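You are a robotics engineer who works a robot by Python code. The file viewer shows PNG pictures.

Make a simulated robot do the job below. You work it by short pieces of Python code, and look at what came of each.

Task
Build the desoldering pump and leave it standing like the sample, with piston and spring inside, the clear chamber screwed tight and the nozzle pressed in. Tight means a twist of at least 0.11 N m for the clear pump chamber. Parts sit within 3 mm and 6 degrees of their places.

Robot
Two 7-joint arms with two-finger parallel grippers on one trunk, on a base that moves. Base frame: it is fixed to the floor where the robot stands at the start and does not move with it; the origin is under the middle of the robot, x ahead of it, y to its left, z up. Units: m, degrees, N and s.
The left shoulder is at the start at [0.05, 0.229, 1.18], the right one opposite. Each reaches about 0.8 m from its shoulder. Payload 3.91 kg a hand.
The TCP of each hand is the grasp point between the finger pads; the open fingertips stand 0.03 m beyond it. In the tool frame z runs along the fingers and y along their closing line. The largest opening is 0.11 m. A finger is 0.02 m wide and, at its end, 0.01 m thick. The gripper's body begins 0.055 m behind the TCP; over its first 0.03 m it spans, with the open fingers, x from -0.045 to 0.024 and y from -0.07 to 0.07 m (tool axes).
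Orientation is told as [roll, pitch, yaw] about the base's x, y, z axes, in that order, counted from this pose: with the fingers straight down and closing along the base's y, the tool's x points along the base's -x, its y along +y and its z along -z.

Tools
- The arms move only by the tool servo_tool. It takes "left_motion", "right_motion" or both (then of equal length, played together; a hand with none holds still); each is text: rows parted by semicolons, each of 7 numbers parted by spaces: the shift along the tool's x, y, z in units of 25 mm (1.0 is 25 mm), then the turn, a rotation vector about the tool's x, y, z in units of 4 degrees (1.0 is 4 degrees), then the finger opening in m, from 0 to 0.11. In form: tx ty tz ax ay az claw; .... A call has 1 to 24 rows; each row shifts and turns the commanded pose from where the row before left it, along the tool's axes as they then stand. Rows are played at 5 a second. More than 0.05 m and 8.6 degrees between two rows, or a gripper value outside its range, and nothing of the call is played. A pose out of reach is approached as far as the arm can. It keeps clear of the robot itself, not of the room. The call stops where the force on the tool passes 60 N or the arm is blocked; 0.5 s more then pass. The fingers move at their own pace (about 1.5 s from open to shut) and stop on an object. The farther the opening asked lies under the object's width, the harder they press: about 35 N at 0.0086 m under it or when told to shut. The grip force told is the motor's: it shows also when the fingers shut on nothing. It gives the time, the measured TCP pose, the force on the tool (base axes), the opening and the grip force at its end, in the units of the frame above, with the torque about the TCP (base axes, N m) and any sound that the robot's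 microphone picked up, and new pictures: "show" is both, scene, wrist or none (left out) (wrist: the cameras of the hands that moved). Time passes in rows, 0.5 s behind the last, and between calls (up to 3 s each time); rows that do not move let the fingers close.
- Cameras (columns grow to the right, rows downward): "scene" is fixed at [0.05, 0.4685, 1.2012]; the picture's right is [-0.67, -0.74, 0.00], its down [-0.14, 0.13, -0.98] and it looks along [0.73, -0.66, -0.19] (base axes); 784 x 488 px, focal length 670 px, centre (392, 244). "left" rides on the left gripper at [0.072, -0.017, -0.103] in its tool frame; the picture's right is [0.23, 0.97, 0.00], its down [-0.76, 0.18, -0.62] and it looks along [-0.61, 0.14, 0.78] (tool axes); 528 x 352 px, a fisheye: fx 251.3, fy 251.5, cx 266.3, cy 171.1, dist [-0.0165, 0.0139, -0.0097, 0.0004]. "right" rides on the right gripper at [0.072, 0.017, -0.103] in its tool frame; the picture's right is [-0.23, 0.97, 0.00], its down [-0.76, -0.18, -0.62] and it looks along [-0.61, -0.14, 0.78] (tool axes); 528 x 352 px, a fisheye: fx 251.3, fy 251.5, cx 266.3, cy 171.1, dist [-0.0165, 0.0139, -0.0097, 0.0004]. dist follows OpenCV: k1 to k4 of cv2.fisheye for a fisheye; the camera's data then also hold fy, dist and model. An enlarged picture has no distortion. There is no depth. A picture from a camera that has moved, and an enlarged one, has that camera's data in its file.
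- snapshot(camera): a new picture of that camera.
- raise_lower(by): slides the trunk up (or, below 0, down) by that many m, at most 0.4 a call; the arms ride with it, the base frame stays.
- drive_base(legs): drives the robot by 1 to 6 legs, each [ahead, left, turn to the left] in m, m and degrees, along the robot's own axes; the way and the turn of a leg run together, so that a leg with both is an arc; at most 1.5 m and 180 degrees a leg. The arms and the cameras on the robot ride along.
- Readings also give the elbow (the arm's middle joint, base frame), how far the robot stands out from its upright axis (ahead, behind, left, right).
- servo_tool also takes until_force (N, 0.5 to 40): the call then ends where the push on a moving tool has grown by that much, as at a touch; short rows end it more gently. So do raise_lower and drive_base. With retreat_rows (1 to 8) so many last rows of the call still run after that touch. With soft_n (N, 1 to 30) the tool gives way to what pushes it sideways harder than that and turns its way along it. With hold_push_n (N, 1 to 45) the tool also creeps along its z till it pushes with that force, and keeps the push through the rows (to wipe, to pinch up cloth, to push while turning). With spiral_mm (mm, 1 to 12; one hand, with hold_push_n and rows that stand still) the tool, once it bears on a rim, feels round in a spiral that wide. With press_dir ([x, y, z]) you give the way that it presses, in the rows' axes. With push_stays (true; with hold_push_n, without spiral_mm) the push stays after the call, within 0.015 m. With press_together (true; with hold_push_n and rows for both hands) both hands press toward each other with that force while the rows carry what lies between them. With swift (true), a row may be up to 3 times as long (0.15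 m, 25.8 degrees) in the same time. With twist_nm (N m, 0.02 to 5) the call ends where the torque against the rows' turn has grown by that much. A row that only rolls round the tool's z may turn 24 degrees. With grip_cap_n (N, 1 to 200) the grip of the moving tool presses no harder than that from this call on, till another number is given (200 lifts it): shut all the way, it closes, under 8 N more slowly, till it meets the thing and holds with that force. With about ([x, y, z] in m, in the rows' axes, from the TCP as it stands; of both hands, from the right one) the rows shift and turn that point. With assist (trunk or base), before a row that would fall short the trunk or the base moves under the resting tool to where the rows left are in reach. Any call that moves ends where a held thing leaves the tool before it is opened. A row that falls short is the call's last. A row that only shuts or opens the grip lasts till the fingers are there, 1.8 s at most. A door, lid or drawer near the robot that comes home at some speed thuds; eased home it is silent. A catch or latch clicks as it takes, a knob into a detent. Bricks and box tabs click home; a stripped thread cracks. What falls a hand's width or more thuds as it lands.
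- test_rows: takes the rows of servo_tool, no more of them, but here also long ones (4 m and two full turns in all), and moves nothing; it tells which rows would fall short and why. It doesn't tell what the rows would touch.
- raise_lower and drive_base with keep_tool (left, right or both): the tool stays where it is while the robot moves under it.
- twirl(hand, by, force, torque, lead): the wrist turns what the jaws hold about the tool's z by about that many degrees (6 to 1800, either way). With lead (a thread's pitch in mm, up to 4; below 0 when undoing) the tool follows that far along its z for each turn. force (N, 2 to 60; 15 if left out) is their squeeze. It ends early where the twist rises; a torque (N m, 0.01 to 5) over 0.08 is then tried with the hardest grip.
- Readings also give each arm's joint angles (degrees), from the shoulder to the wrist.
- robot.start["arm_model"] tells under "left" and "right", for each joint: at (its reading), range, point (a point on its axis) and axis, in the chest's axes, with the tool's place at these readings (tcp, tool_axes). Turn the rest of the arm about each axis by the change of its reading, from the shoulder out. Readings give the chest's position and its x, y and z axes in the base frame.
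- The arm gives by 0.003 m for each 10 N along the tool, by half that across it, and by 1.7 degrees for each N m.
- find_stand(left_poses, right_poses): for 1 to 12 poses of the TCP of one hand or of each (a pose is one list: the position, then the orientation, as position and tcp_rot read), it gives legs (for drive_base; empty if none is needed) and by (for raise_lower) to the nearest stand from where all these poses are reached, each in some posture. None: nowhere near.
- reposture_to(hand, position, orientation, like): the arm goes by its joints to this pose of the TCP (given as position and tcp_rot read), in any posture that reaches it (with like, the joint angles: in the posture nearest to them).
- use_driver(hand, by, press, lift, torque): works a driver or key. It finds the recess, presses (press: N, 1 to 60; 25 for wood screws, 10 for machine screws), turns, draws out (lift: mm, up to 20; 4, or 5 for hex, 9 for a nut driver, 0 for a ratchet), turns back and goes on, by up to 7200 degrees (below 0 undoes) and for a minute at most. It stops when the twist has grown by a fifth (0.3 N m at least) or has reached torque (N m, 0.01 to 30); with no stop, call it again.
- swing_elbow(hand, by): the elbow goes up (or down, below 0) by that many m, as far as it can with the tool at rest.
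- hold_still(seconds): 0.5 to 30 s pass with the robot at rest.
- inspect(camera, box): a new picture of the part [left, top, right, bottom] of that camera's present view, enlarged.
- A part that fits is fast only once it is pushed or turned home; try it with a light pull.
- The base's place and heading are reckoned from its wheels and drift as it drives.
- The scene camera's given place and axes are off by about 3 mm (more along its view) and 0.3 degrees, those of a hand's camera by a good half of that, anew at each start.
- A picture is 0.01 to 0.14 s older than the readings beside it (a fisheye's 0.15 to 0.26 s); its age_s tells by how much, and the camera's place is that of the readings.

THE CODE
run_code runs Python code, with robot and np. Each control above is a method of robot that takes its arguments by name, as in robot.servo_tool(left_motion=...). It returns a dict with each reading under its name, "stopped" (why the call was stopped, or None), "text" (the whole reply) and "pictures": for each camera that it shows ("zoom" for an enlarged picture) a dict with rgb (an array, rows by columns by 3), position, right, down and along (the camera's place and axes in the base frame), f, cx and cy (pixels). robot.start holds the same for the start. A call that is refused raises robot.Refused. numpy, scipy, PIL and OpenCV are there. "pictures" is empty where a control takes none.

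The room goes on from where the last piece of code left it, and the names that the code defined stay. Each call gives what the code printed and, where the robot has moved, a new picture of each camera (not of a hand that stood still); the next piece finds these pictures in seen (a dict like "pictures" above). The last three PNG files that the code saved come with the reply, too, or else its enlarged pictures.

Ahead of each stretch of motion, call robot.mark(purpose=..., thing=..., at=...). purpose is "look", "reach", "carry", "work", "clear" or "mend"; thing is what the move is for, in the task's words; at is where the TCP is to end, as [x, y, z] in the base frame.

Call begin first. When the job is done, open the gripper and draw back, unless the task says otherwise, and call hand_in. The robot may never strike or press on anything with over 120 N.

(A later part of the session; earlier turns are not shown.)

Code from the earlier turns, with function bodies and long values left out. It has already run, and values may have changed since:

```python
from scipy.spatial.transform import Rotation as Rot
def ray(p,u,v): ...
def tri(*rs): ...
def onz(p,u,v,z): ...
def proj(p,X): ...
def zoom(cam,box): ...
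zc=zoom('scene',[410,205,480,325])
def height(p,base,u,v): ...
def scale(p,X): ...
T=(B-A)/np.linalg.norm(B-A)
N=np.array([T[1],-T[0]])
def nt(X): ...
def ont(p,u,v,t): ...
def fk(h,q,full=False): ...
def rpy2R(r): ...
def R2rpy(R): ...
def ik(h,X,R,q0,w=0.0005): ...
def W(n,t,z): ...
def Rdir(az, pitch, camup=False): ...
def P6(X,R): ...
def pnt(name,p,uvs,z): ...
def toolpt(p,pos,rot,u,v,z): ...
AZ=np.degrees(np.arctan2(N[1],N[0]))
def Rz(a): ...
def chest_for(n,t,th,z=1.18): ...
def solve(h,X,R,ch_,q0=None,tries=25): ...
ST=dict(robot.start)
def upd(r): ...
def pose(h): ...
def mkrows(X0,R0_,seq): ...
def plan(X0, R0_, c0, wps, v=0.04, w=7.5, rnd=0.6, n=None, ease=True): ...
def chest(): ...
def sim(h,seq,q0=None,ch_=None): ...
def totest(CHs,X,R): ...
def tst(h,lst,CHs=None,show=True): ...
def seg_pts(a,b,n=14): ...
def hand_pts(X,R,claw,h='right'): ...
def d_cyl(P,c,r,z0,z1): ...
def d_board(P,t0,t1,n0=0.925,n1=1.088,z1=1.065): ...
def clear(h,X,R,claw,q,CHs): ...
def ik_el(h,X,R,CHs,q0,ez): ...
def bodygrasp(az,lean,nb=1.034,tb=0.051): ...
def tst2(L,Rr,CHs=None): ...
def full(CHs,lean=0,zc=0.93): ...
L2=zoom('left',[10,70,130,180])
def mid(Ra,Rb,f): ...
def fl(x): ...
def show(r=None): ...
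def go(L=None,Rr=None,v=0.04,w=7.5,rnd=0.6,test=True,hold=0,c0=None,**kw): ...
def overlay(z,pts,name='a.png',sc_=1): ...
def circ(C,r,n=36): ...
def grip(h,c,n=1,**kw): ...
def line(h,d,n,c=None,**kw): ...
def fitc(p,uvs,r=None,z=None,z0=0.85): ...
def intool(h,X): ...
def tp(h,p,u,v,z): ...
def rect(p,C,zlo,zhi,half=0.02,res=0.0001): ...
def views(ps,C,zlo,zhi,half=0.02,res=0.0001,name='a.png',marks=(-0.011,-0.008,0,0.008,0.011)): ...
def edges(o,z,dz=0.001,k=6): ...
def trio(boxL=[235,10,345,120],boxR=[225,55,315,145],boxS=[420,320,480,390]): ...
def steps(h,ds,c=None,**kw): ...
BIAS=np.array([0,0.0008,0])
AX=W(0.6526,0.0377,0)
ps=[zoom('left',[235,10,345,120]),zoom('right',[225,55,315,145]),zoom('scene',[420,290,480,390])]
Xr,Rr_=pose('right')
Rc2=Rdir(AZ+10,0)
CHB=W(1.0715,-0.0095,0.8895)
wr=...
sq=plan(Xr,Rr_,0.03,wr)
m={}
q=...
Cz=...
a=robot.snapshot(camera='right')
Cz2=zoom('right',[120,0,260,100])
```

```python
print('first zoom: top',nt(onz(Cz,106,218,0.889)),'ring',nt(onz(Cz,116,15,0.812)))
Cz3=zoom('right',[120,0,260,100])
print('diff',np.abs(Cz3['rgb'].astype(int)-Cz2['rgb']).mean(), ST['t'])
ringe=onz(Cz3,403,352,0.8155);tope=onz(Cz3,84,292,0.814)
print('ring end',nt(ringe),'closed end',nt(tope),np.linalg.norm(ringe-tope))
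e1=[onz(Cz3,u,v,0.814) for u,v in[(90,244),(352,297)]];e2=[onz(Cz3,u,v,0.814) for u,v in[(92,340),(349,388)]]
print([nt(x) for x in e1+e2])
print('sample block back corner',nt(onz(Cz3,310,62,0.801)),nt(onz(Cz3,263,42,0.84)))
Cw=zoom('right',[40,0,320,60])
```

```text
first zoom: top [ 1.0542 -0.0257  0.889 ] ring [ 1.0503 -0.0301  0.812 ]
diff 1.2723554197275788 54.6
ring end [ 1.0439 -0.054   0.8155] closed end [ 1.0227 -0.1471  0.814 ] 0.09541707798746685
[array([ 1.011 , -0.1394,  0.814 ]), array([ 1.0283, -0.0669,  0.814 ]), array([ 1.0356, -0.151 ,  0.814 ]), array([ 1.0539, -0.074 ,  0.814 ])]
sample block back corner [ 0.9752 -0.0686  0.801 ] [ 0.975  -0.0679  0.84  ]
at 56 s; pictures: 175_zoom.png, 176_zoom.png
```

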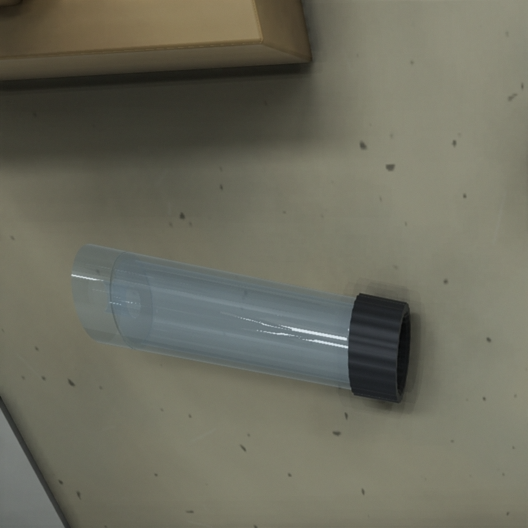

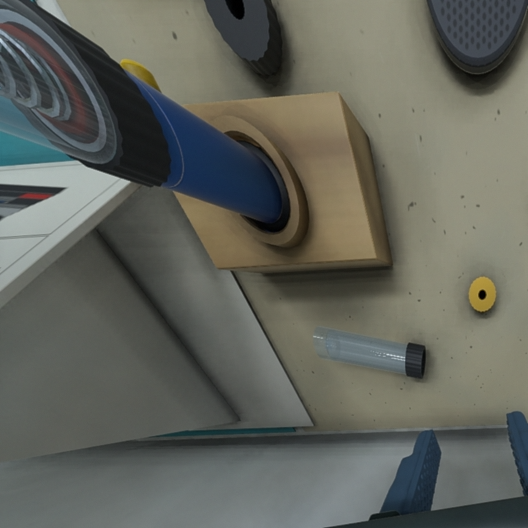

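```python
def hand_pts(X,R,claw,h='right'):
    pts=[];rad=[]
    for x in (-0.024,0,0.024):
        for y in np.linspace(-0.064,0.064,9):
            for z in np.linspace(-0.055,-0.12,5): pts.append([x,y,z]);rad.append(0)
    for y in(-0.022,0.022):
        for z in(-0.055,-0.08,-0.11): pts.append([-0.045,y,z]);rad.append(0)
    for sg in(-1,1):
        for z in np.linspace(-0.055,0.03,10):
            for x in(-0.012,0.012):
                for y in(0,0.01 if z>0.01 else 0.018): pts.append([x,sg*(claw/2+y),z]);rad.append(0)
    pts.append([0.083,0.02 if h=='right' else -0.02,-0.117]);rad.append(0.028)
    for z in np.linspace(-0.14,-0.19,4): pts.append([0,0,z]);rad.append(0.045)
    return X+np.array(pts)@R.T,np.array(rad)
def d_box(P,lo,hi): return np.linalg.norm(np.maximum(np.maximum(np.array(lo)-P,P-np.array(hi)),0),axis=1)
def clear(h,X,R,claw,q,CHs):
    P,r=hand_pts(X,R,claw,h);pts=fk(h,q,True)[2]@CHs[1].T+CHs[0]
    P=np.vstack([P,seg_pts(pts[3],pts[5],25)]);r=np.r_[r,[0.04]*25]
    P=np.c_[P[:,:2]@N,P[:,:2]@T,P[:,2]]
    return dict(sample=min((d_cyl(P,(0.951,-0.123),0.015,0.8,1.0)-r).min(),(d_cyl(P,(0.951,-0.123),0.004,0.8,1.027)-r).min()),sblock=(d_box(P,(0.916,-0.178,0.8),(0.976,-0.066,0.848))-r).min(),board=(d_board(P,0.094,0.52)-r).min(),board2=(d_board(P,-0.62,-0.193,0.92,1.06)-r).min(),wall=(1.145-P[:,0]-r).min(),table=(P[:,2]-r-0.801).min())
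print('stip',nt(tri(ray(L2,151,380),ray(zc,389,43))[0]))
mA=(e1[1]+e2[1])/2;mB=(e1[0]+e2[0])/2;U=(mB-mA)/np.linalg.norm(mB-mA);RE=mA-U*0.0135;print(nt(RE),nt(U))
azU=np.degrees(np.arctan2(-U[1],-U[0]))   # toward the ring end
def cgrasp(s_,lean):
    # camera on the ring side; lean>0 puts the hand toward the ring end
    R=Rdir(azU+180,lean);P=RE+U*s_;P[2]=0.8145
    return P-R[:,2]*0.0205,R
CHn=chest()
for s_,lean in[(0.026,0),(0.026,8),(0.03,10),(0.03,15),(0.04,15),(0.04,22)]:
    X,R=cgrasp(s_,lean)
    for ez in(1.13,1.16,1.19):
        q,e=ik_el('right',X,R,CHn,[88,29,-110,60,-70,70,-30],ez);print(s_,lean,ez,np.round(q),round(e,3),{k:round(v,3) for k,v in clear('right',X,R,0.042,q,CHn).items()})
```

```text
stip [ 0.9538 -0.125   1.0247]
[ 1.0442 -0.0573  0.814 ] [-0.2319 -0.9727  0.    ]
0.026 0 1.13 [  79.   42. -101.   65.  -89.   69.  -23.] 0.0 {'sample': 0.006, 'sblock': 0.021, 'board': 0.082, 'board2': 0.035, 'wall': 0.039, 'table': 0.004}
0.026 0 1.16 [  87.   40. -118.   65.  -78.   62.  -24.] 0.0 {'sample': 0.011, 'sblock': 0.021, 'board': 0.082, 'board2': 0.039, 'wall': 0.039, 'table': 0.004}
0.026 0 1.19 [  95.   35. -135.   65.  -64.   55.  -27.] 0.0 {'sample': 0.016, 'sblock': 0.021, 'board': 0.082, 'board2': 0.045, 'wall': 0.039, 'table': 0.004}
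0.026 8 1.13 [  80.   36. -104.   58.  -90.   76.  -23.] 0.0 {'sample': 0.002, 'sblock': 0.022, 'board': 0.071, 'board2': 0.052, 'wall': 0.034, 'table': 0.002}
0.026 8 1.16 [  88.   33. -122.   58.  -77.   69.  -24.] 0.0 {'sample': 0.011, 'sblock': 0.022, 'board': 0.071, 'board2': 0.058, 'wall': 0.034, 'table': 0.002}
0.026 8 1.19 [  95.   28. -141.   58.  -60.   61.  -28.] 0.0 {'sample': 0.02, 'sblock': 0.022, 'board': 0.071, 'board2': 0.067, 'wall': 0.034, 'table': 0.002}
0.03 10 1.13 [  80.   35. -105.   57.  -90.   78.  -23.] 0.0 {'sample': 0.001, 'sblock': 0.021, 'board': 0.072, 'board2': 0.054, 'wall': 0.034, 'table': 0.002}
0.03 10 1.16 [  88.   33. -122.   57.  -76.   70.  -24.] 0.0 {'sample': 0.011, 'sblock': 0.021, 'board': 0.072, 'board2': 0.06, 'wall': 0.034, 'table': 0.002}
0.03 10 1.19 [  95.   27. -142.   57.  -59.   62.  -28.] 0.0 {'sample': 0.021, 'sblock': 0.021, 'board': 0.072, 'board2': 0.07, 'wall': 0.034, 'table': 0.002}
0.03 15 1.13 [  81.   31. -108.   52.  -89.   81.  -24.] 0.0 {'sample': 0.001, 'sblock': 0.022, 'board': 0.069, 'board2': 0.066, 'wall': 0.032, 'table': 0.001}
0.03 15 1.16 [  88.   28. -127.   52.  -73.   74.  -25.] 0.0 {'sample': 0.014, 'sblock': 0.022, 'board': 0.069, 'board2': 0.074, 'wall': 0.032, 'table': 0.001}
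0.03 15 1.19 [  94.   22. -145.   52.  -56.   67.  -29.] 0.0 {'sample': 0.024, 'sblock': 0.022, 'board': 0.069, 'board2': 0.084, 'wall': 0.032, 'table': 0.001}
0.04 15 1.13 [  80.   33. -107.   54.  -90.   81.  -23.] 0.0 {'sample': -0.0, 'sblock': 0.019, 'board': 0.075, 'board2': 0.058, 'wall': 0.034, 'table': 0.001}
0.04 15 1.16 [  88.   30. -125.   54.  -76.   74.  -24.] 0.0 {'sample': 0.01, 'sblock': 0.019, 'board': 0.075, 'board2': 0.066, 'wall': 0.034, 'table': 0.001}
0.04 15 1.19 [  95.   24. -145.   54.  -58.   66.  -28.] 0.0 {'sample': 0.021, 'sblock': 0.019, 'board': 0.075, 'board2': 0.077, 'wall': 0.034, 'table': 0.001}
0.04 22 1.13 [  81.   26. -113.   46.  -87.   85.  -26.] 0.0 {'sample': 0.001, 'sblock': 0.02, 'board': 0.069, 'board2': 0.077, 'wall': 0.03, 'table': 0.0}
0.04 22 1.16 [  89.   22. -136.   46.  -67.   77.  -28.] 0.0 {'sample': 0.017, 'sblock': 0.02, 'board': 0.069, 'board2': 0.088, 'wall': 0.03, 'table': 0.0}
0.04 22 1.19 [  91.   19. -145.   46.  -58.   74.  -29.] 0.0 {'sample': 0.023, 'sblock': 0.02, 'board': 0.069, 'board2': 0.093, 'wall': 0.03, 'table': 0.0}
at 56 s; pictures: none, as the robot has not moved
```

```python
for dz in(0.05,0.09):
    CH2=(CHn[0]+[0,0,dz],CHn[1])
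    for s_,lean in[(0.027,0),(0.03,8)]:
        X,R=cgrasp(s_,lean)
        for ez in(1.1,1.13,1.16):
            q,e=ik_el('right',X,R,CH2,[88,29,-110,60,-70,70,-30],ez+dz*0.7);print(dz,s_,lean,round(ez+dz*.7,3),np.round(q),round(e,3),{k:round(v,3) for k,v in clear('right',X,R,0.042,q,CH2).items()})
CH2=(CHn[0]+[0,0,0.07],CHn[1])
for az in(80,100,120,140,160):
    R=Rdir(AZ+az,90);X=W(0.6526,0.0377,0.88+0.07+0.03)-R[:,2]*0.02
    for zup in(0,0.08):
        f,o=solve('right',X+[0,0,zup],R,CH2,q0=[60,50,-90,120,-90,30,-100],tries=1)
        print(az,zup,np.round(f[0]),round(f[1],3),round(f[2],1),nt(CH2[0]+CH2[1]@fk('right',f[0],True)[2][3]))
Fz=zoom('scene',[320,120,450,250])
```

```text
0.05 0.027 0 1.135 [ 68.  39. -90.  58. -97.  69. -26.] 0.0 {'sample': 0.004, 'sblock': 0.021, 'board': 0.083, 'board2': 0.038, 'wall': 0.039, 'table': 0.004}
0.05 0.027 0 1.165 [  77.   38. -108.   58.  -85.   62.  -26.] 0.0 {'sample': 0.01, 'sblock': 0.021, 'board': 0.083, 'board2': 0.041, 'wall': 0.039, 'table': 0.004}
0.05 0.027 0 1.195 [  85.   34. -127.   58.  -70.   54.  -28.] 0.0 {'sample': 0.016, 'sblock': 0.021, 'board': 0.083, 'board2': 0.046, 'wall': 0.039, 'table': 0.004}
0.05 0.03 8 1.135 [ 69.  34. -93.  51. -99.  76. -26.] 0.0 {'sample': 0.001, 'sblock': 0.021, 'board': 0.074, 'board2': 0.055, 'wall': 0.035, 'table': 0.002}
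0.05 0.03 8 1.165 [  78.   32. -112.   51.  -84.   68.  -26.] 0.0 {'sample': 0.011, 'sblock': 0.021, 'board': 0.074, 'board2': 0.059, 'wall': 0.035, 'table': 0.002}
0.05 0.03 8 1.195 [  86.   28. -134.   51.  -65.   60.  -28.] 0.0 {'sample': 0.02, 'sblock': 0.021, 'board': 0.074, 'board2': 0.066, 'wall': 0.035, 'table': 0.002}
0.09 0.027 0 1.163 [ 67.  35. -96.  50. -93.  63. -29.] 0.0 {'sample': 0.008, 'sblock': 0.021, 'board': 0.083, 'board2': 0.044, 'wall': 0.039, 'table': 0.004}
0.09 0.027 0 1.193 [  75.   33. -117.   50.  -76.   55.  -30.] 0.0 {'sample': 0.014, 'sblock': 0.021, 'board': 0.083, 'board2': 0.048, 'wall': 0.039, 'table': 0.004}
0.09 0.027 0 1.223 [  84.   27. -142.   50.  -53.   46.  -35.] 0.0 {'sample': 0.021, 'sblock': 0.021, 'board': 0.083, 'board2': 0.054, 'wall': 0.039, 'table': 0.004}
0.09 0.03 8 1.163 [  68.   29. -100.   43.  -92.   69.  -30.] 0.0 {'sample': 0.008, 'sblock': 0.021, 'board': 0.074, 'board2': 0.064, 'wall': 0.035, 'table': 0.002}
0.09 0.03 8 1.193 [  77.   26. -125.   43.  -71.   61.  -31.] 0.0 {'sample': 0.019, 'sblock': 0.021, 'board': 0.074, 'board2': 0.069, 'wall': 0.035, 'table': 0.002}
0.09 0.03 8 1.223 [  82.   21. -145.   43.  -51.   55.  -35.] 0.0 {'sample': 0.026, 'sblock': 0.021, 'board': 0.074, 'board2': 0.075, 'wall': 0.035, 'table': 0.002}
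80 0 [ -16.   49.  -43.  131. -162.   -5. -170.] 0.005 11.3 [ 0.6279 -0.4673  1.0425]
80 0.08 [ -18.   49.  -37.  142. -162.    1. -170.] 0.006 9.2 [ 0.6251 -0.4705  1.0449]
100 0 [  10.   59.  -66.  126. -159.  -16. -170.] 0.0 0.0 [ 0.7139 -0.4519  1.0793]
100 0.08 [  11.   64.  -59.  140. -151.   -6. -170.] 0.0 0.0 [ 0.723  -0.4644  1.1055]
120 0 [  58.   57. -112.  116. -159.  -34. -158.] 0.0 0.0 [ 0.8103 -0.3881  1.1478]
120 0.08 [  77.   62. -120.  129. -151.  -29. -156.] 0.0 0.0 [ 0.819  -0.4012  1.2035]
140 0 [  82.   41. -136.  104. -156.  -55. -153.] 0.0 0.0 [ 0.8559 -0.294   1.2034]
140 0.08 [  96.   46. -137.  116. -155.  -51. -146.] 0.0 0.0 [ 0.8546 -0.3194  1.2585]
160 0 [  87.   26. -141.   91. -162.  -73. -146.] 0.0 0.0 [ 0.8594 -0.216   1.2193]
160 0.08 [  98.   32. -139.  102. -161.  -70. -139.] 0.0 0.0 [ 0.8618 -0.2453  1.2737]
at 56 s; pictures: 177_zoom.png
```

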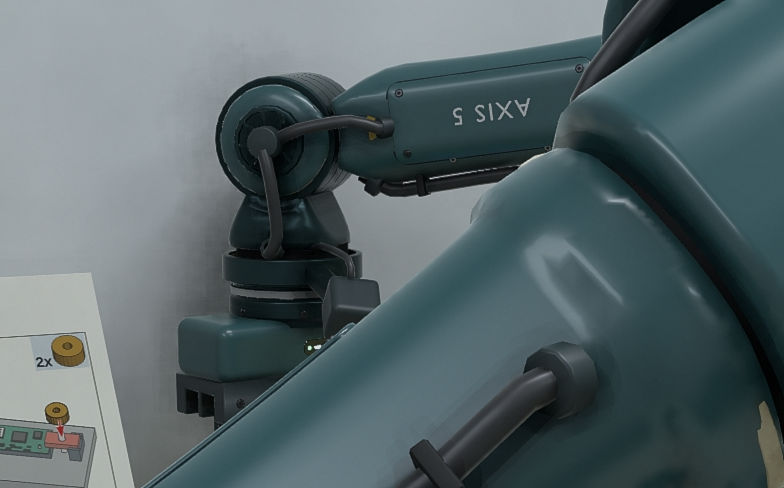

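```python
def cgrasp(s_,lean,phi=0,ext=0.0085):
    R=Rdir(azU+180,lean);P=RE+U*s_;P[2]=0.8148
    Rq=Rot.from_rotvec(U*np.radians(phi)).as_matrix()
    if (Rq@R)[:,2][:2]@N>R[:,2][:2]@N: Rq=Rq.T
    R=Rq@R
    return P-R[:,2]*(0.03-ext),R
for s_,lean,phi in[(0.027,0,0),(0.027,0,4),(0.027,0,7),(0.027,4,5)]:
    X,R=cgrasp(s_,lean,phi)
    for ez in(1.15,1.18):
        q,e=ik_el('right',X,R,CHn,[88,29,-110,60,-70,70,-30],ez);print(s_,lean,phi,ez,np.round(q),round(e,3),{k:round(v,3) for k,v in clear('right',X,R,0.04,q,CHn).items()})
Xg,Rg=cgrasp(0.027,0,4)
qg,e=ik_el('right',Xg,Rg,CHn,[88,29,-110,60,-70,70,-30],1.18)
for az in(105,120):
    Rh=Rdir(AZ+az,90);Xh=W(0.6526,0.0377,0.947+0.05+0.01+0.027)-Rh[:,2]*0.0215
    wr=[(Xg+W(0.002,0.01,0.05),Rg,0,0.5),(W(1.03,-0.02,1.0),mid(Rg,Rh,0.1),0),(W(0.92,0.03,1.07),mid(Rg,Rh,0.3),0),(W(0.78,0.03,1.07),mid(Rg,Rh,0.7),0),(Xh,Rh,0,0.8),(Xh-[0,0,0.075],Rh,0,0.5)]
    sq=plan(Xg,Rg,0,wr);print(az,len(sq))
    for (X,R,c_),(q,e,a) in zip(sq,sim('right',sq,qg)): print(nt(X),np.round(q),round(e,3),{k:round(v,3) for k,v in clear('right',X,R,0.026,q,CHn).items()})
```

```text
1, 'board2': 0.134, 'wall': 0.125, 'table': 0.233}
[0.8192 0.03   1.07  ] [ 110.   48. -124.   94.   -7.   67.   39.] 0.0 {'sample': 0.071, 'sblock': 0.178, 'board': 0.127, 'board2': 0.13, 'wall': 0.142, 'table': 0.22}
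[0.8029 0.03   1.07  ] [ 110.   52. -124.  100.   -4.   62.   42.] 0.0 {'sample': 0.057, 'sblock': 0.164, 'board': 0.145, 'board2': 0.129, 'wall': 0.161, 'table': 0.208}
[0.7866 0.0298 1.0696] [ 109.   55. -125.  106.   -1.   56.   44.] 0.0 {'sample': 0.053, 'sblock': 0.152, 'board': 0.164, 'board2': 0.133, 'wall': 0.183, 'table': 0.197}
[0.7709 0.0289 1.0671] [ 108.   57. -125.  111.    2.   50.   45.] 0.0 {'sample': 0.056, 'sblock': 0.144, 'board': 0.182, 'board2': 0.139, 'wall': 0.204, 'table': 0.186}
[0.7557 0.0274 1.0628] [ 106.   60. -125.  116.    5.   44.   45.] 0.0 {'sample': 0.059, 'sblock': 0.14, 'board': 0.2, 'board2': 0.147, 'wall': 0.227, 'table': 0.175}
[0.7405 0.0258 1.0583] [ 103.   63. -125.  121.    8.   39.   43.] 0.0 {'sample': 0.069, 'sblock': 0.143, 'board': 0.218, 'board2': 0.157, 'wall': 0.25, 'table': 0.164}
[0.7253 0.0241 1.0538] [  99.   65. -123.  126.   12.   33.   41.] 0.0 {'sample': 0.086, 'sblock': 0.152, 'board': 0.236, 'board2': 0.17, 'wall': 0.274, 'table': 0.154}
[0.7101 0.0225 1.0494] [  94.   67. -121.  130.   17.   27.   37.] 0.0 {'sample': 0.107, 'sblock': 0.165, 'board': 0.249, 'board2': 0.185, 'wall': 0.295, 'table': 0.145}
[0.6949 0.0209 1.0449] [  86.   69. -116.  135.   25.   22.   30.] 0.0 {'sample': 0.128, 'sblock': 0.184, 'board': 0.26, 'board2': 0.201, 'wall': 0.301, 'table': 0.137}
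[0.6798 0.0193 1.0403] [  74.   71. -108.  138.   35.   17.   19.] 0.0 {'sample': 0.152, 'sblock': 0.205, 'board': 0.272, 'board2': 0.22, 'wall': 0.31, 'table': 0.13}
[0.6659 0.0178 1.0345] [ 59.  71. -97. 142.  48.  13.   4.] 0.0 {'sample': 0.176, 'sblock': 0.226, 'board': 0.283, 'board2': 0.224, 'wall': 0.321, 'table': 0.123}
[0.659  0.017  1.0218] [ 49.  70. -91. 142.  55.  13.  -5.] 0.0 {'sample': 0.187, 'sblock': 0.222, 'board': 0.284, 'board2': 0.222, 'wall': 0.329, 'table': 0.11}
[0.6582 0.0169 1.003 ] [ 47.  69. -93. 139.  53.  15.  -7.] 0.0 {'sample': 0.188, 'sblock': 0.211, 'board': 0.275, 'board2': 0.218, 'wall': 0.329, 'table': 0.091}
[0.6582 0.0169 0.9835] [ 46.  68. -95. 136.  51.  17.  -7.] 0.0 {'sample': 0.188, 'sblock': 0.199, 'board': 0.266, 'board2': 0.214, 'wall': 0.328, 'table': 0.072}
[0.6582 0.0169 0.9666] [ 45.  66. -97. 134.  49.  19.  -7.] 0.0 {'sample': 0.188, 'sblock': 0.19, 'board': 0.258, 'board2': 0.211, 'wall': 0.327, 'table': 0.055}
[0.6582 0.0169 0.959 ] [ 45.  66. -97. 132.  49.  20.  -7.] 0.0 {'sample': 0.188, 'sblock': 0.186, 'board': 0.255, 'board2': 0.209, 'wall': 0.327, 'table': 0.047}
120 31
[ 1.0397 -0.0824  0.8437] [  94.   36. -132.   61.  -61.   60.  -32.] 0.0 {'sample': 0.025, 'sblock': 0.031, 'board': 0.085, 'board2': 0.038, 'wall': 0.029, 'table': 0.011}
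[ 1.0404 -0.0791  0.8603] [  96.   36. -132.   62.  -61.   62.  -31.] 0.0 {'sample': 0.028, 'sblock': 0.034, 'board': 0.079, 'board2': 0.044, 'wall': 0.029, 'table': 0.028}
[ 1.0407 -0.0741  0.8806] [  98.   36. -131.   62.  -61.   64.  -30.] 0.0 {'sample': 0.033, 'sblock': 0.038, 'board': 0.071, 'board2': 0.052, 'wall': 0.028, 'table': 0.048}
[ 1.039  -0.0629  0.909 ] [ 100.   35. -131.   61.  -58.   69.  -29.] 0.0 {'sample': 0.044, 'sblock': 0.048, 'board': 0.058, 'board2': 0.069, 'wall': 0.024, 'table': 0.076}
[ 1.0357 -0.0471  0.9427] [ 102.   32. -129.   58.  -55.   76.  -27.] 0.0 {'sample': 0.056, 'sblock': 0.077, 'board': 0.043, 'board2': 0.095, 'wall': 0.018, 'table': 0.108}
[ 1.031  -0.0306  0.9771] [ 104.   29. -128.   53.  -51.   83.  -24.] 0.0 {'sample': 0.076, 'sblock': 0.112, 'board': 0.031, 'board2': 0.112, 'wall': 0.013, 'table': 0.141}
[ 1.0177 -0.016   1.0043] [ 105.   27. -127.   51.  -48.   88.  -20.] 0.0 {'sample': 0.093, 'sblock': 0.135, 'board': 0.029, 'board2': 0.127, 'wall': 0.014, 'table': 0.167}
[ 0.9932 -0.0033  1.0233] [ 107.   27. -126.   52.  -44.   92.  -13.] 0.0 {'sample': 0.093, 'sblock': 0.149, 'board': 0.029, 'board2': 0.135, 'wall': 0.026, 'table': 0.185}
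[0.9658 0.0092 1.0409] [ 108.   27. -125.   55.  -39.   94.   -5.] 0.0 {'sample': 0.096, 'sblock': 0.169, 'board': 0.032, 'board2': 0.146, 'wall': 0.04, 'table': 0.201}
[0.9392 0.0209 1.0573] [ 110.   27. -124.   59.  -34.   95.    3.] 0.0 {'sample': 0.104, 'sblock': 0.189, 'board': 0.039, 'board2': 0.161, 'wall': 0.056, 'table': 0.217}
[0.9157 0.0285 1.0679] [ 110.   28. -123.   62.  -29.   95.   11.] 0.0 {'sample': 0.103, 'sblock': 0.202, 'board': 0.046, 'board2': 0.171, 'wall': 0.071, 'table': 0.228}
[0.8974 0.03   1.0699] [ 111.   30. -123.   66.  -25.   93.   17.] 0.0 {'sample': 0.099, 'sblock': 0.205, 'board': 0.05, 'board2': 0.172, 'wall': 0.079, 'table': 0.23}
[0.8802 0.03   1.07  ] [ 110.   33. -123.   70.  -21.   91.   22.] 0.0 {'sample': 0.098, 'sblock': 0.209, 'board': 0.059, 'board2': 0.169, 'wall': 0.086, 'table': 0.23}
[0.8627 0.03   1.07  ] [ 110.   35. -124.   75.  -17.   88.   28.] 0.0 {'sample': 0.098, 'sblock': 0.212, 'board': 0.071, 'board2': 0.16, 'wall': 0.096, 'table': 0.231}
[0.8455 0.03   1.07  ] [ 110.   38. -124.   80.  -13.   84.   32.] 0.0 {'sample': 0.091, 'sblock': 0.206, 'board': 0.085, 'board2': 0.152, 'wall': 0.107, 'table': 0.232}
[0.828 0.03  1.07 ] [ 110.   41. -124.   85.  -10.   80.   37.] 0.0 {'sample': 0.082, 'sblock': 0.195, 'board': 0.101, 'board2': 0.144, 'wall': 0.121, 'table': 0.23}
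[0.8109 0.03   1.07  ] [ 110.   43. -125.   90.   -6.   75.   40.] 0.0 {'sample': 0.079, 'sblock': 0.179, 'board': 0.118, 'board2': 0.139, 'wall': 0.136, 'table': 0.218}
[0.7934 0.03   1.0699] [ 110.   46. -125.   96.   -3.   70.   43.] 0.0 {'sample': 0.07, 'sblock': 0.165, 'board': 0.136, 'board2': 0.137, 'wall': 0.154, 'table': 0.206}
[0.7769 0.0295 1.0682] [ 109.   49. -126.  101.   -0.   64.   46.] 0.0 {'sample': 0.065, 'sblock': 0.152, 'board': 0.155, 'board2': 0.139, 'wall': 0.173, 'table': 0.194}
[0.7614 0.0283 1.0642] [ 108.   52. -127.  106.    2.   59.   47.] 0.0 {'sample': 0.055, 'sblock': 0.142, 'board': 0.172, 'board2': 0.141, 'wall': 0.192, 'table': 0.182}
[0.7459 0.0268 1.0595] [ 106.   54. -127.  111.    5.   54.   47.] 0.0 {'sample': 0.051, 'sblock': 0.137, 'board': 0.189, 'board2': 0.145, 'wall': 0.213, 'table': 0.17}
[0.7306 0.0254 1.0548] [ 105.   57. -127.  116.    8.   49.   47.] 0.0 {'sample': 0.056, 'sblock': 0.139, 'board': 0.207, 'board2': 0.151, 'wall': 0.234, 'table': 0.159}
[0.7151 0.0239 1.05  ] [ 102.   59. -127.  120.   11.   44.   46.] 0.0 {'sample': 0.068, 'sblock': 0.147, 'board': 0.225, 'board2': 0.16, 'wall': 0.257, 'table': 0.149}
[0.6998 0.0225 1.0453] [  99.   61. -126.  125.   15.   38.   43.] 0.0 {'sample': 0.086, 'sblock': 0.16, 'board': 0.238, 'board2': 0.171, 'wall': 0.278, 'table': 0.14}
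[0.6846 0.0211 1.0405] [  94.   63. -124.  129.   19.   33.   40.] 0.0 {'sample': 0.105, 'sblock': 0.177, 'board': 0.251, 'board2': 0.184, 'wall': 0.283, 'table': 0.132}
[0.6706 0.0198 1.0342] [  88.   65. -122.  132.   25.   29.   35.] 0.0 {'sample': 0.125, 'sblock': 0.193, 'board': 0.263, 'board2': 0.198, 'wall': 0.288, 'table': 0.123}
[0.6641 0.0192 1.0212] [  82.   65. -120.  133.   28.   27.   30.] 0.0 {'sample': 0.134, 'sblock': 0.188, 'board': 0.264, 'board2': 0.2, 'wall': 0.289, 'table': 0.109}
[0.6634 0.0191 1.0023] [  78.   63. -119.  131.   28.   28.   27.] 0.0 {'sample': 0.134, 'sblock': 0.176, 'board': 0.256, 'board2': 0.192, 'wall': 0.288, 'table': 0.09}
[0.6633 0.0191 0.9832] [  75.   62. -119.  128.   28.   30.   24.] 0.0 {'sample': 0.134, 'sblock': 0.163, 'board': 0.247, 'board2': 0.183, 'wall': 0.287, 'table': 0.071}
[0.6633 0.0191 0.9664] [  73.   61. -119.  126.   28.   31.   22.] 0.0 {'sample': 0.134, 'sblock': 0.152, 'board': 0.239, 'board2': 0.175, 'wall': 0.286, 'table': 0.054}
[0.6633 0.0191 0.959 ] [  71.   60. -119.  124.   28.   32.   21.] 0.0 {'sample': 0.134, 'sblock': 0.148, 'board': 0.235, 'board2': 0.172, 'wall': 0.285, 'table': 0.047}
at 56 s; pictures: none, as the robot has not moved
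```

```python
for s_,lean,phi in[(0.027,0,0),(0.027,0,4),(0.027,0,7),(0.027,4,5)]:
    X,R=cgrasp(s_,lean,phi)
    for ez in(1.15,1.18):
        q,e=ik_el('right',X,R,CHn,[88,29,-110,60,-70,70,-30],ez);print(s_,lean,phi,ez,np.round(q),round(e,3),{k:round(v,3) for k,v in clear('right',X,R,0.04,q,CHn).items()})
Xr,Rr_=pose('right');Xg,Rg=cgrasp(0.027,0,3)
Xh=Xg+W(-0.003,0.012,0.075)
for name,wr in dict(a=[(W(1.04,-0.025,0.945),mid(Rr_,Rg,0.5),0.044),(Xh,Rg,0.04)]).items():
  for ez in(1.1645,1.2):
    qs,e=ik_el('right',Xr,Rr_,CHn,ST['right_joint angles'],ez)
    sq=plan(Xr,Rr_,0.048,wr+[(Xg,Rg,0.04,0.5)]);print(ez,np.round(qs))
    for (X,R,c_),(q,e,a) in list(zip(sq,sim('right',sq,qs)))[::2]: print(nt(X),np.round(q),round(fk('right',q,True)[2][3][2]+1.18,3),{k:round(v,3) for k,v in clear('right',X,R,c_,q,CHn).items()})
```

```text
0.027 0 0 1.15 [  85.   41. -112.   65.  -83.   65.  -23.] 0.0 {'sample': 0.01, 'sblock': 0.022, 'board': 0.083, 'board2': 0.037, 'wall': 0.039, 'table': 0.005}
0.027 0 0 1.18 [  93.   38. -129.   65.  -70.   58.  -25.] 0.0 {'sample': 0.015, 'sblock': 0.022, 'board': 0.083, 'board2': 0.042, 'wall': 0.039, 'table': 0.005}
0.027 0 4 1.15 [  85.   39. -114.   60.  -76.   67.  -29.] 0.0 {'sample': 0.018, 'sblock': 0.024, 'board': 0.088, 'board2': 0.03, 'wall': 0.03, 'table': 0.003}
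0.027 0 4 1.18 [  93.   35. -132.   60.  -61.   60.  -32.] 0.0 {'sample': 0.022, 'sblock': 0.024, 'board': 0.088, 'board2': 0.036, 'wall': 0.03, 'table': 0.003}
0.027 0 7 1.15 [  85.   38. -115.   56.  -70.   68.  -33.] 0.0 {'sample': 0.022, 'sblock': 0.025, 'board': 0.093, 'board2': 0.026, 'wall': 0.023, 'table': 0.002}
0.027 0 7 1.18 [  93.   33. -135.   56.  -53.   61.  -37.] 0.0 {'sample': 0.026, 'sblock': 0.025, 'board': 0.093, 'board2': 0.033, 'wall': 0.023, 'table': 0.002}
0.027 4 5 1.15 [  85.   36. -116.   55.  -74.   70.  -30.] 0.0 {'sample': 0.016, 'sblock': 0.024, 'board': 0.084, 'board2': 0.039, 'wall': 0.025, 'table': 0.002}
0.027 4 5 1.18 [  93.   31. -135.   55.  -57.   63.  -34.] 0.0 {'sample': 0.023, 'sblock': 0.024, 'board': 0.084, 'board2': 0.046, 'wall': 0.025, 'table': 0.002}
1.1645 [  87.   28.  -97.   47.  -87.   83. -141.]
[ 1.071  -0.0113  0.937 ] [  87.   29.  -97.   48.  -87.   83. -138.] 1.165 {'sample': 0.08, 'sblock': 0.107, 'board': 0.038, 'board2': 0.101, 'wall': 0.027, 'table': 0.106}
[ 1.0633 -0.0147  0.939 ] [  88.   31.  -97.   52.  -86.   83. -123.] 1.167 {'sample': 0.08, 'sblock': 0.096, 'board': 0.042, 'board2': 0.1, 'wall': 0.034, 'table': 0.108}
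[ 1.0549 -0.0184  0.9412] [  88.   33.  -97.   55.  -86.   83. -106.] 1.169 {'sample': 0.065, 'sblock': 0.087, 'board': 0.043, 'board2': 0.1, 'wall': 0.039, 'table': 0.11}
[ 1.0465 -0.0221  0.9433] [ 89.  34. -98.  59. -86.  84. -90.] 1.171 {'sample': 0.06, 'sblock': 0.082, 'board': 0.049, 'board2': 0.1, 'wall': 0.039, 'table': 0.111}
[ 1.0401 -0.0281  0.9426] [ 89.  36. -98.  62. -86.  84. -74.] 1.172 {'sample': 0.053, 'sblock': 0.077, 'board': 0.049, 'board2': 0.097, 'wall': 0.037, 'table': 0.11}
[ 1.0388 -0.0398  0.9344] [ 88.  38. -98.  63. -85.  83. -60.] 1.169 {'sample': 0.04, 'sblock': 0.068, 'board': 0.036, 'board2': 0.087, 'wall': 0.034, 'table': 0.102}
[ 1.0378 -0.0518  0.9257] [ 88.  40. -99.  65. -85.  81. -46.] 1.166 {'sample': 0.032, 'sblock': 0.059, 'board': 0.035, 'board2': 0.076, 'wall': 0.035, 'table': 0.093}
[ 1.0367 -0.0638  0.917 ] [ 87.  42. -99.  66. -85.  80. -32.] 1.163 {'sample': 0.03, 'sblock': 0.049, 'board': 0.049, 'board2': 0.065, 'wall': 0.037, 'table': 0.085}
[ 1.0366 -0.0737  0.8979] [  85.   43. -100.   67.  -85.   78.  -24.] 1.156 {'sample': 0.03, 'sblock': 0.035, 'board': 0.066, 'board2': 0.051, 'wall': 0.035, 'table': 0.065}
[ 1.0381 -0.08    0.8604] [  81.   42. -100.   64.  -86.   74.  -25.] 1.139 {'sample': 0.025, 'sblock': 0.026, 'board': 0.078, 'board2': 0.037, 'wall': 0.033, 'table': 0.028}
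[ 1.0391 -0.0838  0.8363] [  79.   41. -101.   61.  -86.   71.  -27.] 1.128 {'sample': 0.012, 'sblock': 0.023, 'board': 0.087, 'board2': 0.029, 'wall': 0.032, 'table': 0.004}
1.2 [  96.   26. -120.   47.  -67.   75. -143.]
[ 1.071  -0.0113  0.937 ] [  96.   26. -120.   48.  -67.   74. -140.] 1.201 {'sample': 0.096, 'sblock': 0.107, 'board': 0.038, 'board2': 0.113, 'wall': 0.027, 'table': 0.106}
[ 1.0633 -0.0147  0.939 ] [  98.   28. -122.   52.  -66.   74. -125.] 1.208 {'sample': 0.08, 'sblock': 0.096, 'board': 0.042, 'board2': 0.113, 'wall': 0.034, 'table': 0.108}
[ 1.0549 -0.0184  0.9412] [  99.   29. -123.   55.  -66.   73. -109.] 1.215 {'sample': 0.065, 'sblock': 0.087, 'board': 0.043, 'board2': 0.107, 'wall': 0.039, 'table': 0.11}
[ 1.0465 -0.0221  0.9433] [ 101.   30. -125.   59.  -65.   72.  -93.] 1.222 {'sample': 0.06, 'sblock': 0.082, 'board': 0.049, 'board2': 0.105, 'wall': 0.039, 'table': 0.111}
[ 1.0401 -0.0281  0.9426] [ 103.   31. -127.   62.  -64.   71.  -78.] 1.228 {'sample': 0.053, 'sblock': 0.077, 'board': 0.049, 'board2': 0.106, 'wall': 0.037, 'table': 0.11}
[ 1.0388 -0.0398  0.9344] [ 103.   33. -129.   63.  -63.   70.  -64.] 1.228 {'sample': 0.04, 'sblock': 0.068, 'board': 0.036, 'board2': 0.102, 'wall': 0.034, 'table': 0.102}
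[ 1.0378 -0.0518  0.9257] [ 103.   34. -131.   65.  -62.   68.  -50.] 1.228 {'sample': 0.032, 'sblock': 0.059, 'board': 0.035, 'board2': 0.09, 'wall': 0.035, 'table': 0.093}
[ 1.0367 -0.0638  0.917 ] [ 104.   36. -133.   66.  -61.   66.  -37.] 1.229 {'sample': 0.03, 'sblock': 0.049, 'board': 0.049, 'board2': 0.078, 'wall': 0.037, 'table': 0.085}
[ 1.0366 -0.0737  0.8979] [ 102.   36. -134.   67.  -61.   63.  -29.] 1.221 {'sample': 0.03, 'sblock': 0.035, 'board': 0.066, 'board2': 0.063, 'wall': 0.035, 'table': 0.065}
[ 1.0381 -0.08    0.8604] [  97.   36. -134.   64.  -61.   60.  -30.] 1.2 {'sample': 0.025, 'sblock': 0.026, 'board': 0.078, 'board2': 0.047, 'wall': 0.033, 'table': 0.028}
[ 1.0391 -0.0838  0.8363] [  94.   35. -134.   61.  -61.   58.  -31.] 1.185 {'sample': 0.021, 'sblock': 0.023, 'board': 0.087, 'board2': 0.039, 'wall': 0.032, 'table': 0.004}
at 56 s; pictures: none, as the robot has not moved
```

```python
robot.mark(purpose='mend',thing='clear pump chamber',at=fl(Xg))
r=upd(robot.swing_elbow(hand='right',by=0.04));show(r)
Xr,Rr_=pose('right')
Xh=Xg+W(-0.002,0.008,0.055)
r=go(None,[(W(1.04,-0.025,0.94),mid(Rr_,Rg,0.55),0.044),(Xh,Rg,0.04)],w=8.2)
Cz4=zoom('right',[205,50,325,200])
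```

```text
left nt [0.6478 0.0451 0.8435] rpy [0.0, 70.0, 104.5] F [-0.3, -0.3, 0.3] T [0.02, -0.03, 0.01] w 0.0247 gf 32.9 q [45.7, 44.3, -96.6, 115.3, -67.4, 8.1, -71.9] el [0.3652 0.4054 1.0117]
right nt [ 1.0725 -0.0103  0.9371] rpy [-0.4, -0.1, -7.2] F [-0.3, -0.2, 0.8] T [-0.02, -0.02, -0.04] w 0.048 gf 0.0 q [98.0, 25.3, -124.7, 47.6, -62.8, 72.9, -143.8] el [ 0.8581 -0.204   1.2074]
t 56.6 chest [0.3524, -0.1888, 1.1787] stopped None
right rows 16 err mm [-2.2 -1.7  0.5] deg 0.27
left nt [0.6478 0.045  0.8435] rpy [-0.1, 70.0, 104.4] F [-0.3, -0.4, 0.4] T [0.01, -0.01, 0.02] w 0.0247 gf 32.4 q [44.3, 44.1, -95.5, 114.6, -67.1, 8.8, -73.0] el [0.3591 0.4012 1.0134]
right nt [ 1.0354 -0.0782  0.8918] rpy [-3.1, 0.2, -120.7] F [0.2, 0.2, 0.2] T [0.04, 0.02, -0.01] w 0.0418 gf 0.1 q [96.4, 40.3, -123.0, 67.1, -70.0, 66.9, -25.7] el [ 0.8589 -0.2841  1.1972]
t 60.7 chest [0.3527, -0.1886, 1.1807] stopped None
{"right joints allow a turn about the tool's z of": [200.0, -140.0]}
at 61 s; pictures: scene, right, 181_zoom.png
```

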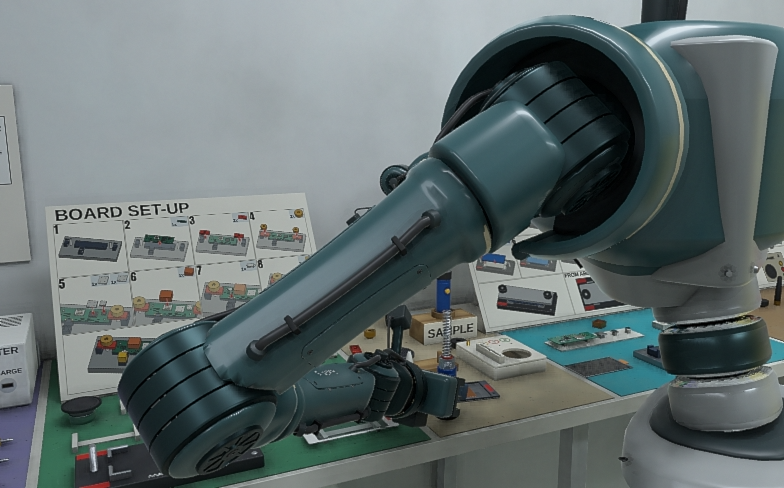

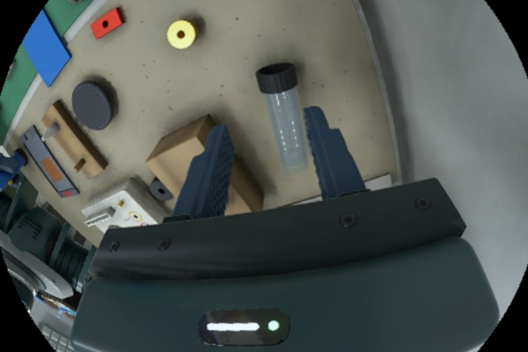

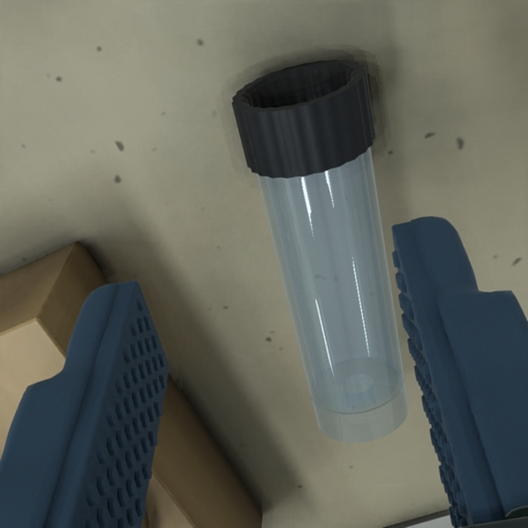

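```python
ea=[onz(Cz4,u,v,0.815) for u,v in[(260,180),(317,415)]];eb=[onz(Cz4,u,v,0.8145) for u,v in[(371,153),(405,400)]]
print([nt(x) for x in ea+eb])
mA=(ea[0]+eb[0])/2;mB=(ea[1]+eb[1])/2;U2=(mB-mA);U2[2]=0;U2/=np.linalg.norm(U2);print(nt(mA),nt(U2))
RE2=onz(Cz4,299,84,0.8155);print('ring end',nt(RE2))
Xr,Rr_=pose('right')
RE2=mA+U2*((RE2-mA)@U2)-Rr_@BIAS;print(nt(RE2))
overlay(Cz4,[(np.array([RE2+Rr_@BIAS+U2*s_+np.cross(U2,[0,0,1])*o_ for s_ in np.linspace(0,0.089,15) for o_ in(-0.013,0,0.013)]),(255,0,0))])
```

```text
[array([ 1.0315, -0.0702,  0.815 ]), array([ 1.0152, -0.1371,  0.815 ]), array([ 1.0565, -0.0755,  0.8145]), array([ 1.0391, -0.1427,  0.8145])]
[ 1.044  -0.0729  0.8147] [-0.2436 -0.9699  0.    ]
ring end [ 1.0485 -0.0551  0.8155]
[ 1.0477 -0.0549  0.8148]
at 61 s; pictures: a.png
```

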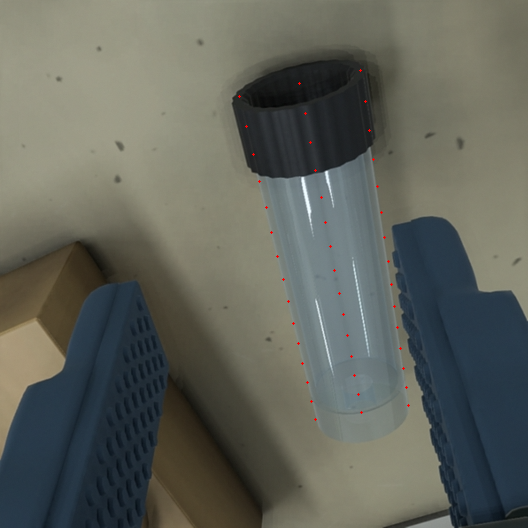

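```python
RE=RE2;U=U2;azU=np.degrees(np.arctan2(-U[1],-U[0]))
Xg,Rg=cgrasp(0.028,0,3);print(nt(Xg))
robot.mark(purpose='mend',thing='clear pump chamber',at=fl(Xg))
r=go(None,[(Xg+[0,0,0.028],Rg,0.04),(Xg-W(0.001,0.001,0),Rg,0.04)],v=0.008,rnd=0.4,until_force=6)
Cz5=zoom('right',[205,50,325,200])
```

```text
[ 1.0419 -0.0823  0.8363]
right rows 9 err mm [-0.8  0.9  0.5] deg 0.35
left nt [0.6478 0.0451 0.8435] rpy [0.0, 70.0, 104.4] F [0.4, -0.5, 0.2] T [-0.04, 0.01, 0.0] w 0.0247 gf 32.4 q [44.3, 44.1, -95.5, 114.6, -67.1, 8.8, -73.0] el [0.3591 0.4012 1.0134]
right nt [ 1.0399 -0.0827  0.8368] rpy [-3.3, 0.1, -121.1] F [0.2, -0.5, 0.0] T [-0.03, 0.03, -0.01] w 0.0444 gf 0.0 q [88.7, 37.7, -122.2, 60.1, -69.8, 62.7, -28.9] el [ 0.8609 -0.2714  1.1665]
t 63.9 chest [0.3527, -0.1885, 1.1807] stopped None
{"right joints allow a turn about the tool's z of": [200.0, -140.0]}
at 64 s; pictures: scene, right, 185_zoom.png
```

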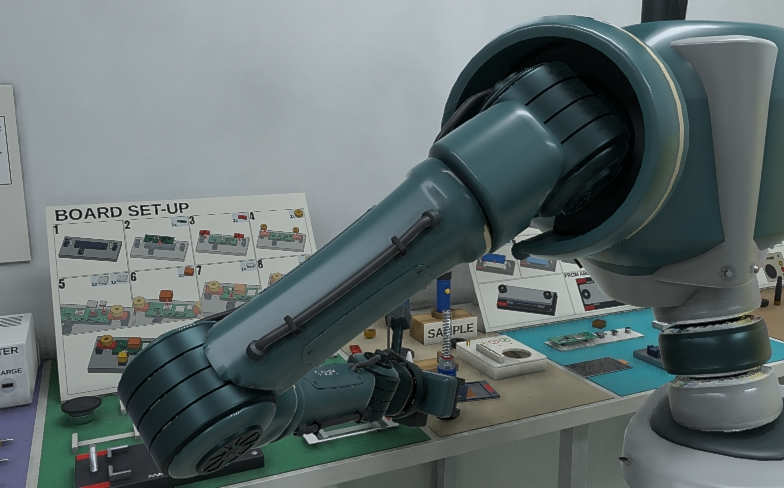

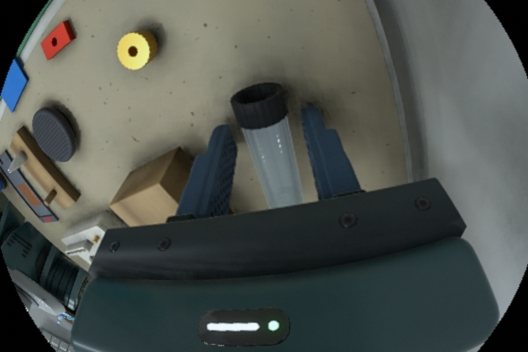

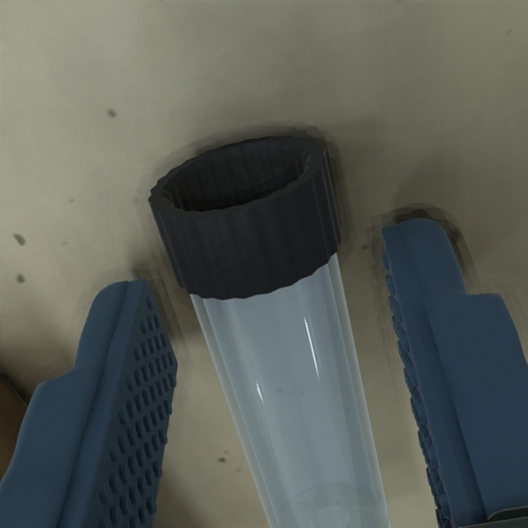

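```python
r=grip('right',0.0,1,grip_cap_n=25)
Cz6=zoom('right',[205,50,325,200])
```

```text
left nt [0.6478 0.0451 0.8435] rpy [0.0, 70.0, 104.4] F [0.7, -0.6, 0.9] T [-0.04, 0.03, -0.01] w 0.0247 gf 32.6 q [44.3, 44.1, -95.5, 114.6, -67.1, 8.8, -73.0] el [0.3591 0.4012 1.0134]
right nt [ 1.04   -0.0827  0.8368] rpy [-3.3, 0.1, -121.1] F [-0.4, 0.1, -0.3] T [-0.01, 0.0, 0.01] w 0.025 gf 20.6 q [88.7, 37.7, -122.2, 60.1, -69.8, 62.7, -28.9] el [ 0.8609 -0.2714  1.1665]
t 65.3 chest [0.3527, -0.1885, 1.1807] stopped None
{'left_mean force': [-0.25, -0.07, -0.09], 'right_mean force': [0.1, 0.13, 0.1], "right joints allow a turn about the tool's z of": [200.0, -140.0]}
at 65 s; pictures: scene, right, 188_zoom.png
```

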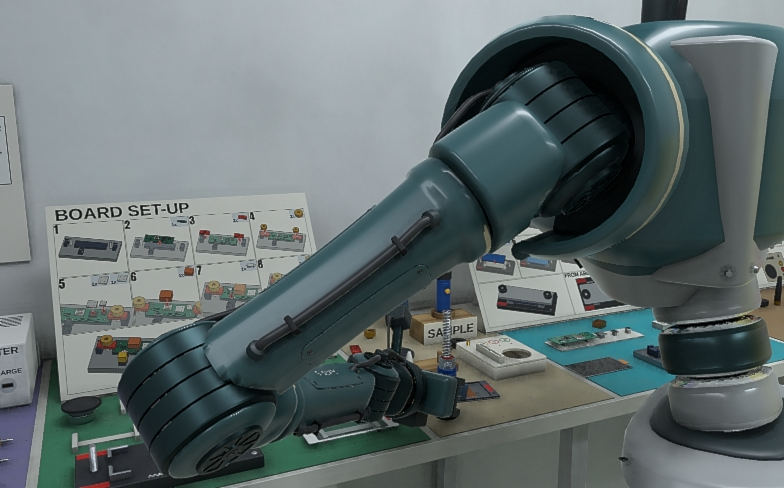

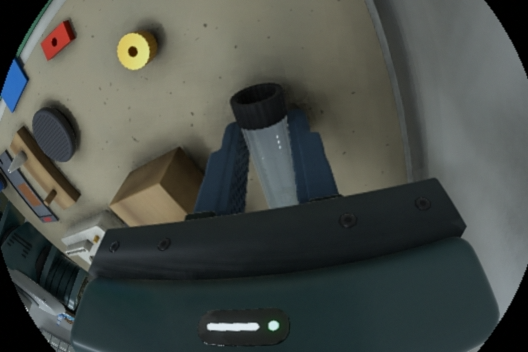

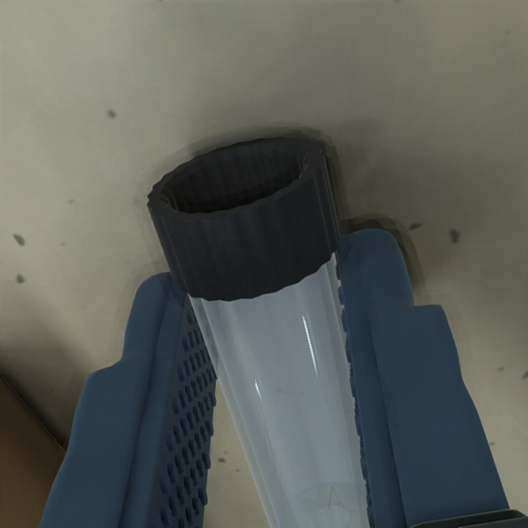

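```python
Xr,Rr_=pose('right')
rm_t=tp('right',Cz6,238,176,0.0213)-BIAS;print('ring mouth in tool',rm_t)
ax_t=np.array([-1,0,0.017]);ax_t/=np.linalg.norm(ax_t)
Rh=Rdir(AZ+120,90)
a=Rh@ax_t;Rh=Rot.from_rotvec(np.cross(a,[0,0,1])).as_matrix()@Rh;print(Rh@ax_t)
LIFT=0.05
Xh=AX+[0,0,0.948+LIFT+0.012]-Rh@rm_t
wr=[(Xr+W(0.0,0.01,0.05),Rr_,0,0.6),(W(1.02,-0.025,0.99),mid(Rr_,Rh,0.08),0),(W(0.91,0.02,1.06),mid(Rr_,Rh,0.3),0),(W(0.78,0.03,1.07),mid(Rr_,Rh,0.68),0),(Xh+W(0.02,-0.005,0.012),Rh,0),(Xh,Rh,0,0.6)]
sq=plan(Xr,Rr_,0,wr,v=0.045,w=8.3);print(len(sq))
m={}
for (X,R,c_),(q,e,a) in zip(sq,sim('right',sq)):
    for k,v in clear('right',X,R,0.026,q,chest()).items(): m[k]=min(m.get(k,9),round(v,3))
print(m,np.round(q))
Xl,Rl=pose('left');XL0,RL0=Xl.copy(),Rl.copy()
sl=plan(Xl,Rl,0.015,[(Xl+[0,0,LIFT],Rl,0.015)],v=0.006,n=10,rnd=1.2)
sl=[(Xl,Rl,0.015)]*(len(sq)-14)+sl+[sl[-1]]*4
ml=mkrows(Xl,Rl,sl);mr=mkrows(Xr,Rr_,sq)
if len(sq)<=24: print(robot.test_rows(left_motion=ml,right_motion=mr)['text'])
```

```text
ring mouth in tool [0.0273 0.0006 0.0213]
[-0.  0.  1.]
24
{'sample': 0.025, 'sblock': 0.031, 'board': 0.027, 'board2': 0.038, 'wall': 0.027, 'table': 0.015} [  77.   67. -111.  134.   21.   26.   38.]
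every row is in reach
at 65 s; pictures: scene
```

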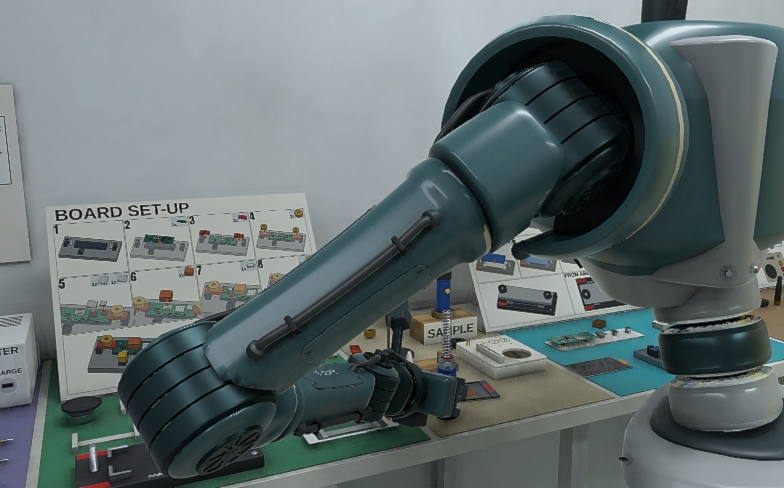

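```python
robot.mark(purpose='carry',thing='clear pump chamber',at=fl(Xh-[0,0,0.08]))
r=upd(robot.servo_tool(left_motion=ml,right_motion=mr));show(r)
print('err',(pose('right')[0]-Xh)*1000,(pose('left')[0]-Xl)*1000,'axis',pose('right')[1]@ax_t)
```

```text
left nt [0.6489 0.0441 0.8914] rpy [-0.1, 70.0, 104.4] F [0.2, -0.4, -0.5] T [-0.04, 0.0, -0.01] w 0.0247 gf 32.8 q [65.5, 43.7, -112.8, 122.6, -67.0, -1.7, -61.2] el [0.403  0.4268 1.0759]
right nt [0.6651 0.0202 1.0351] rpy [-173.5, -89.4, -83.5] F [-0.1, 1.0, -0.2] T [-0.02, 0.02, 0.01] w 0.025 gf 20.1 q [75.3, 66.7, -109.6, 133.6, 19.3, 25.8, 39.6] el [ 0.8051 -0.4222  1.1395]
t 70.5 chest [0.3528, -0.1885, 1.1806] stopped None
{"left joints allow a turn about the tool's z of": [140.0, -360.0], "right joints allow a turn about the tool's z of": [160.0, -290.0]}
err [ 1.3806  0.6313 -1.8337] [ 0.8 -1.3 47.9] axis [-0.0026  0.0062  1.    ]
at 71 s; pictures: scene, right, left
```

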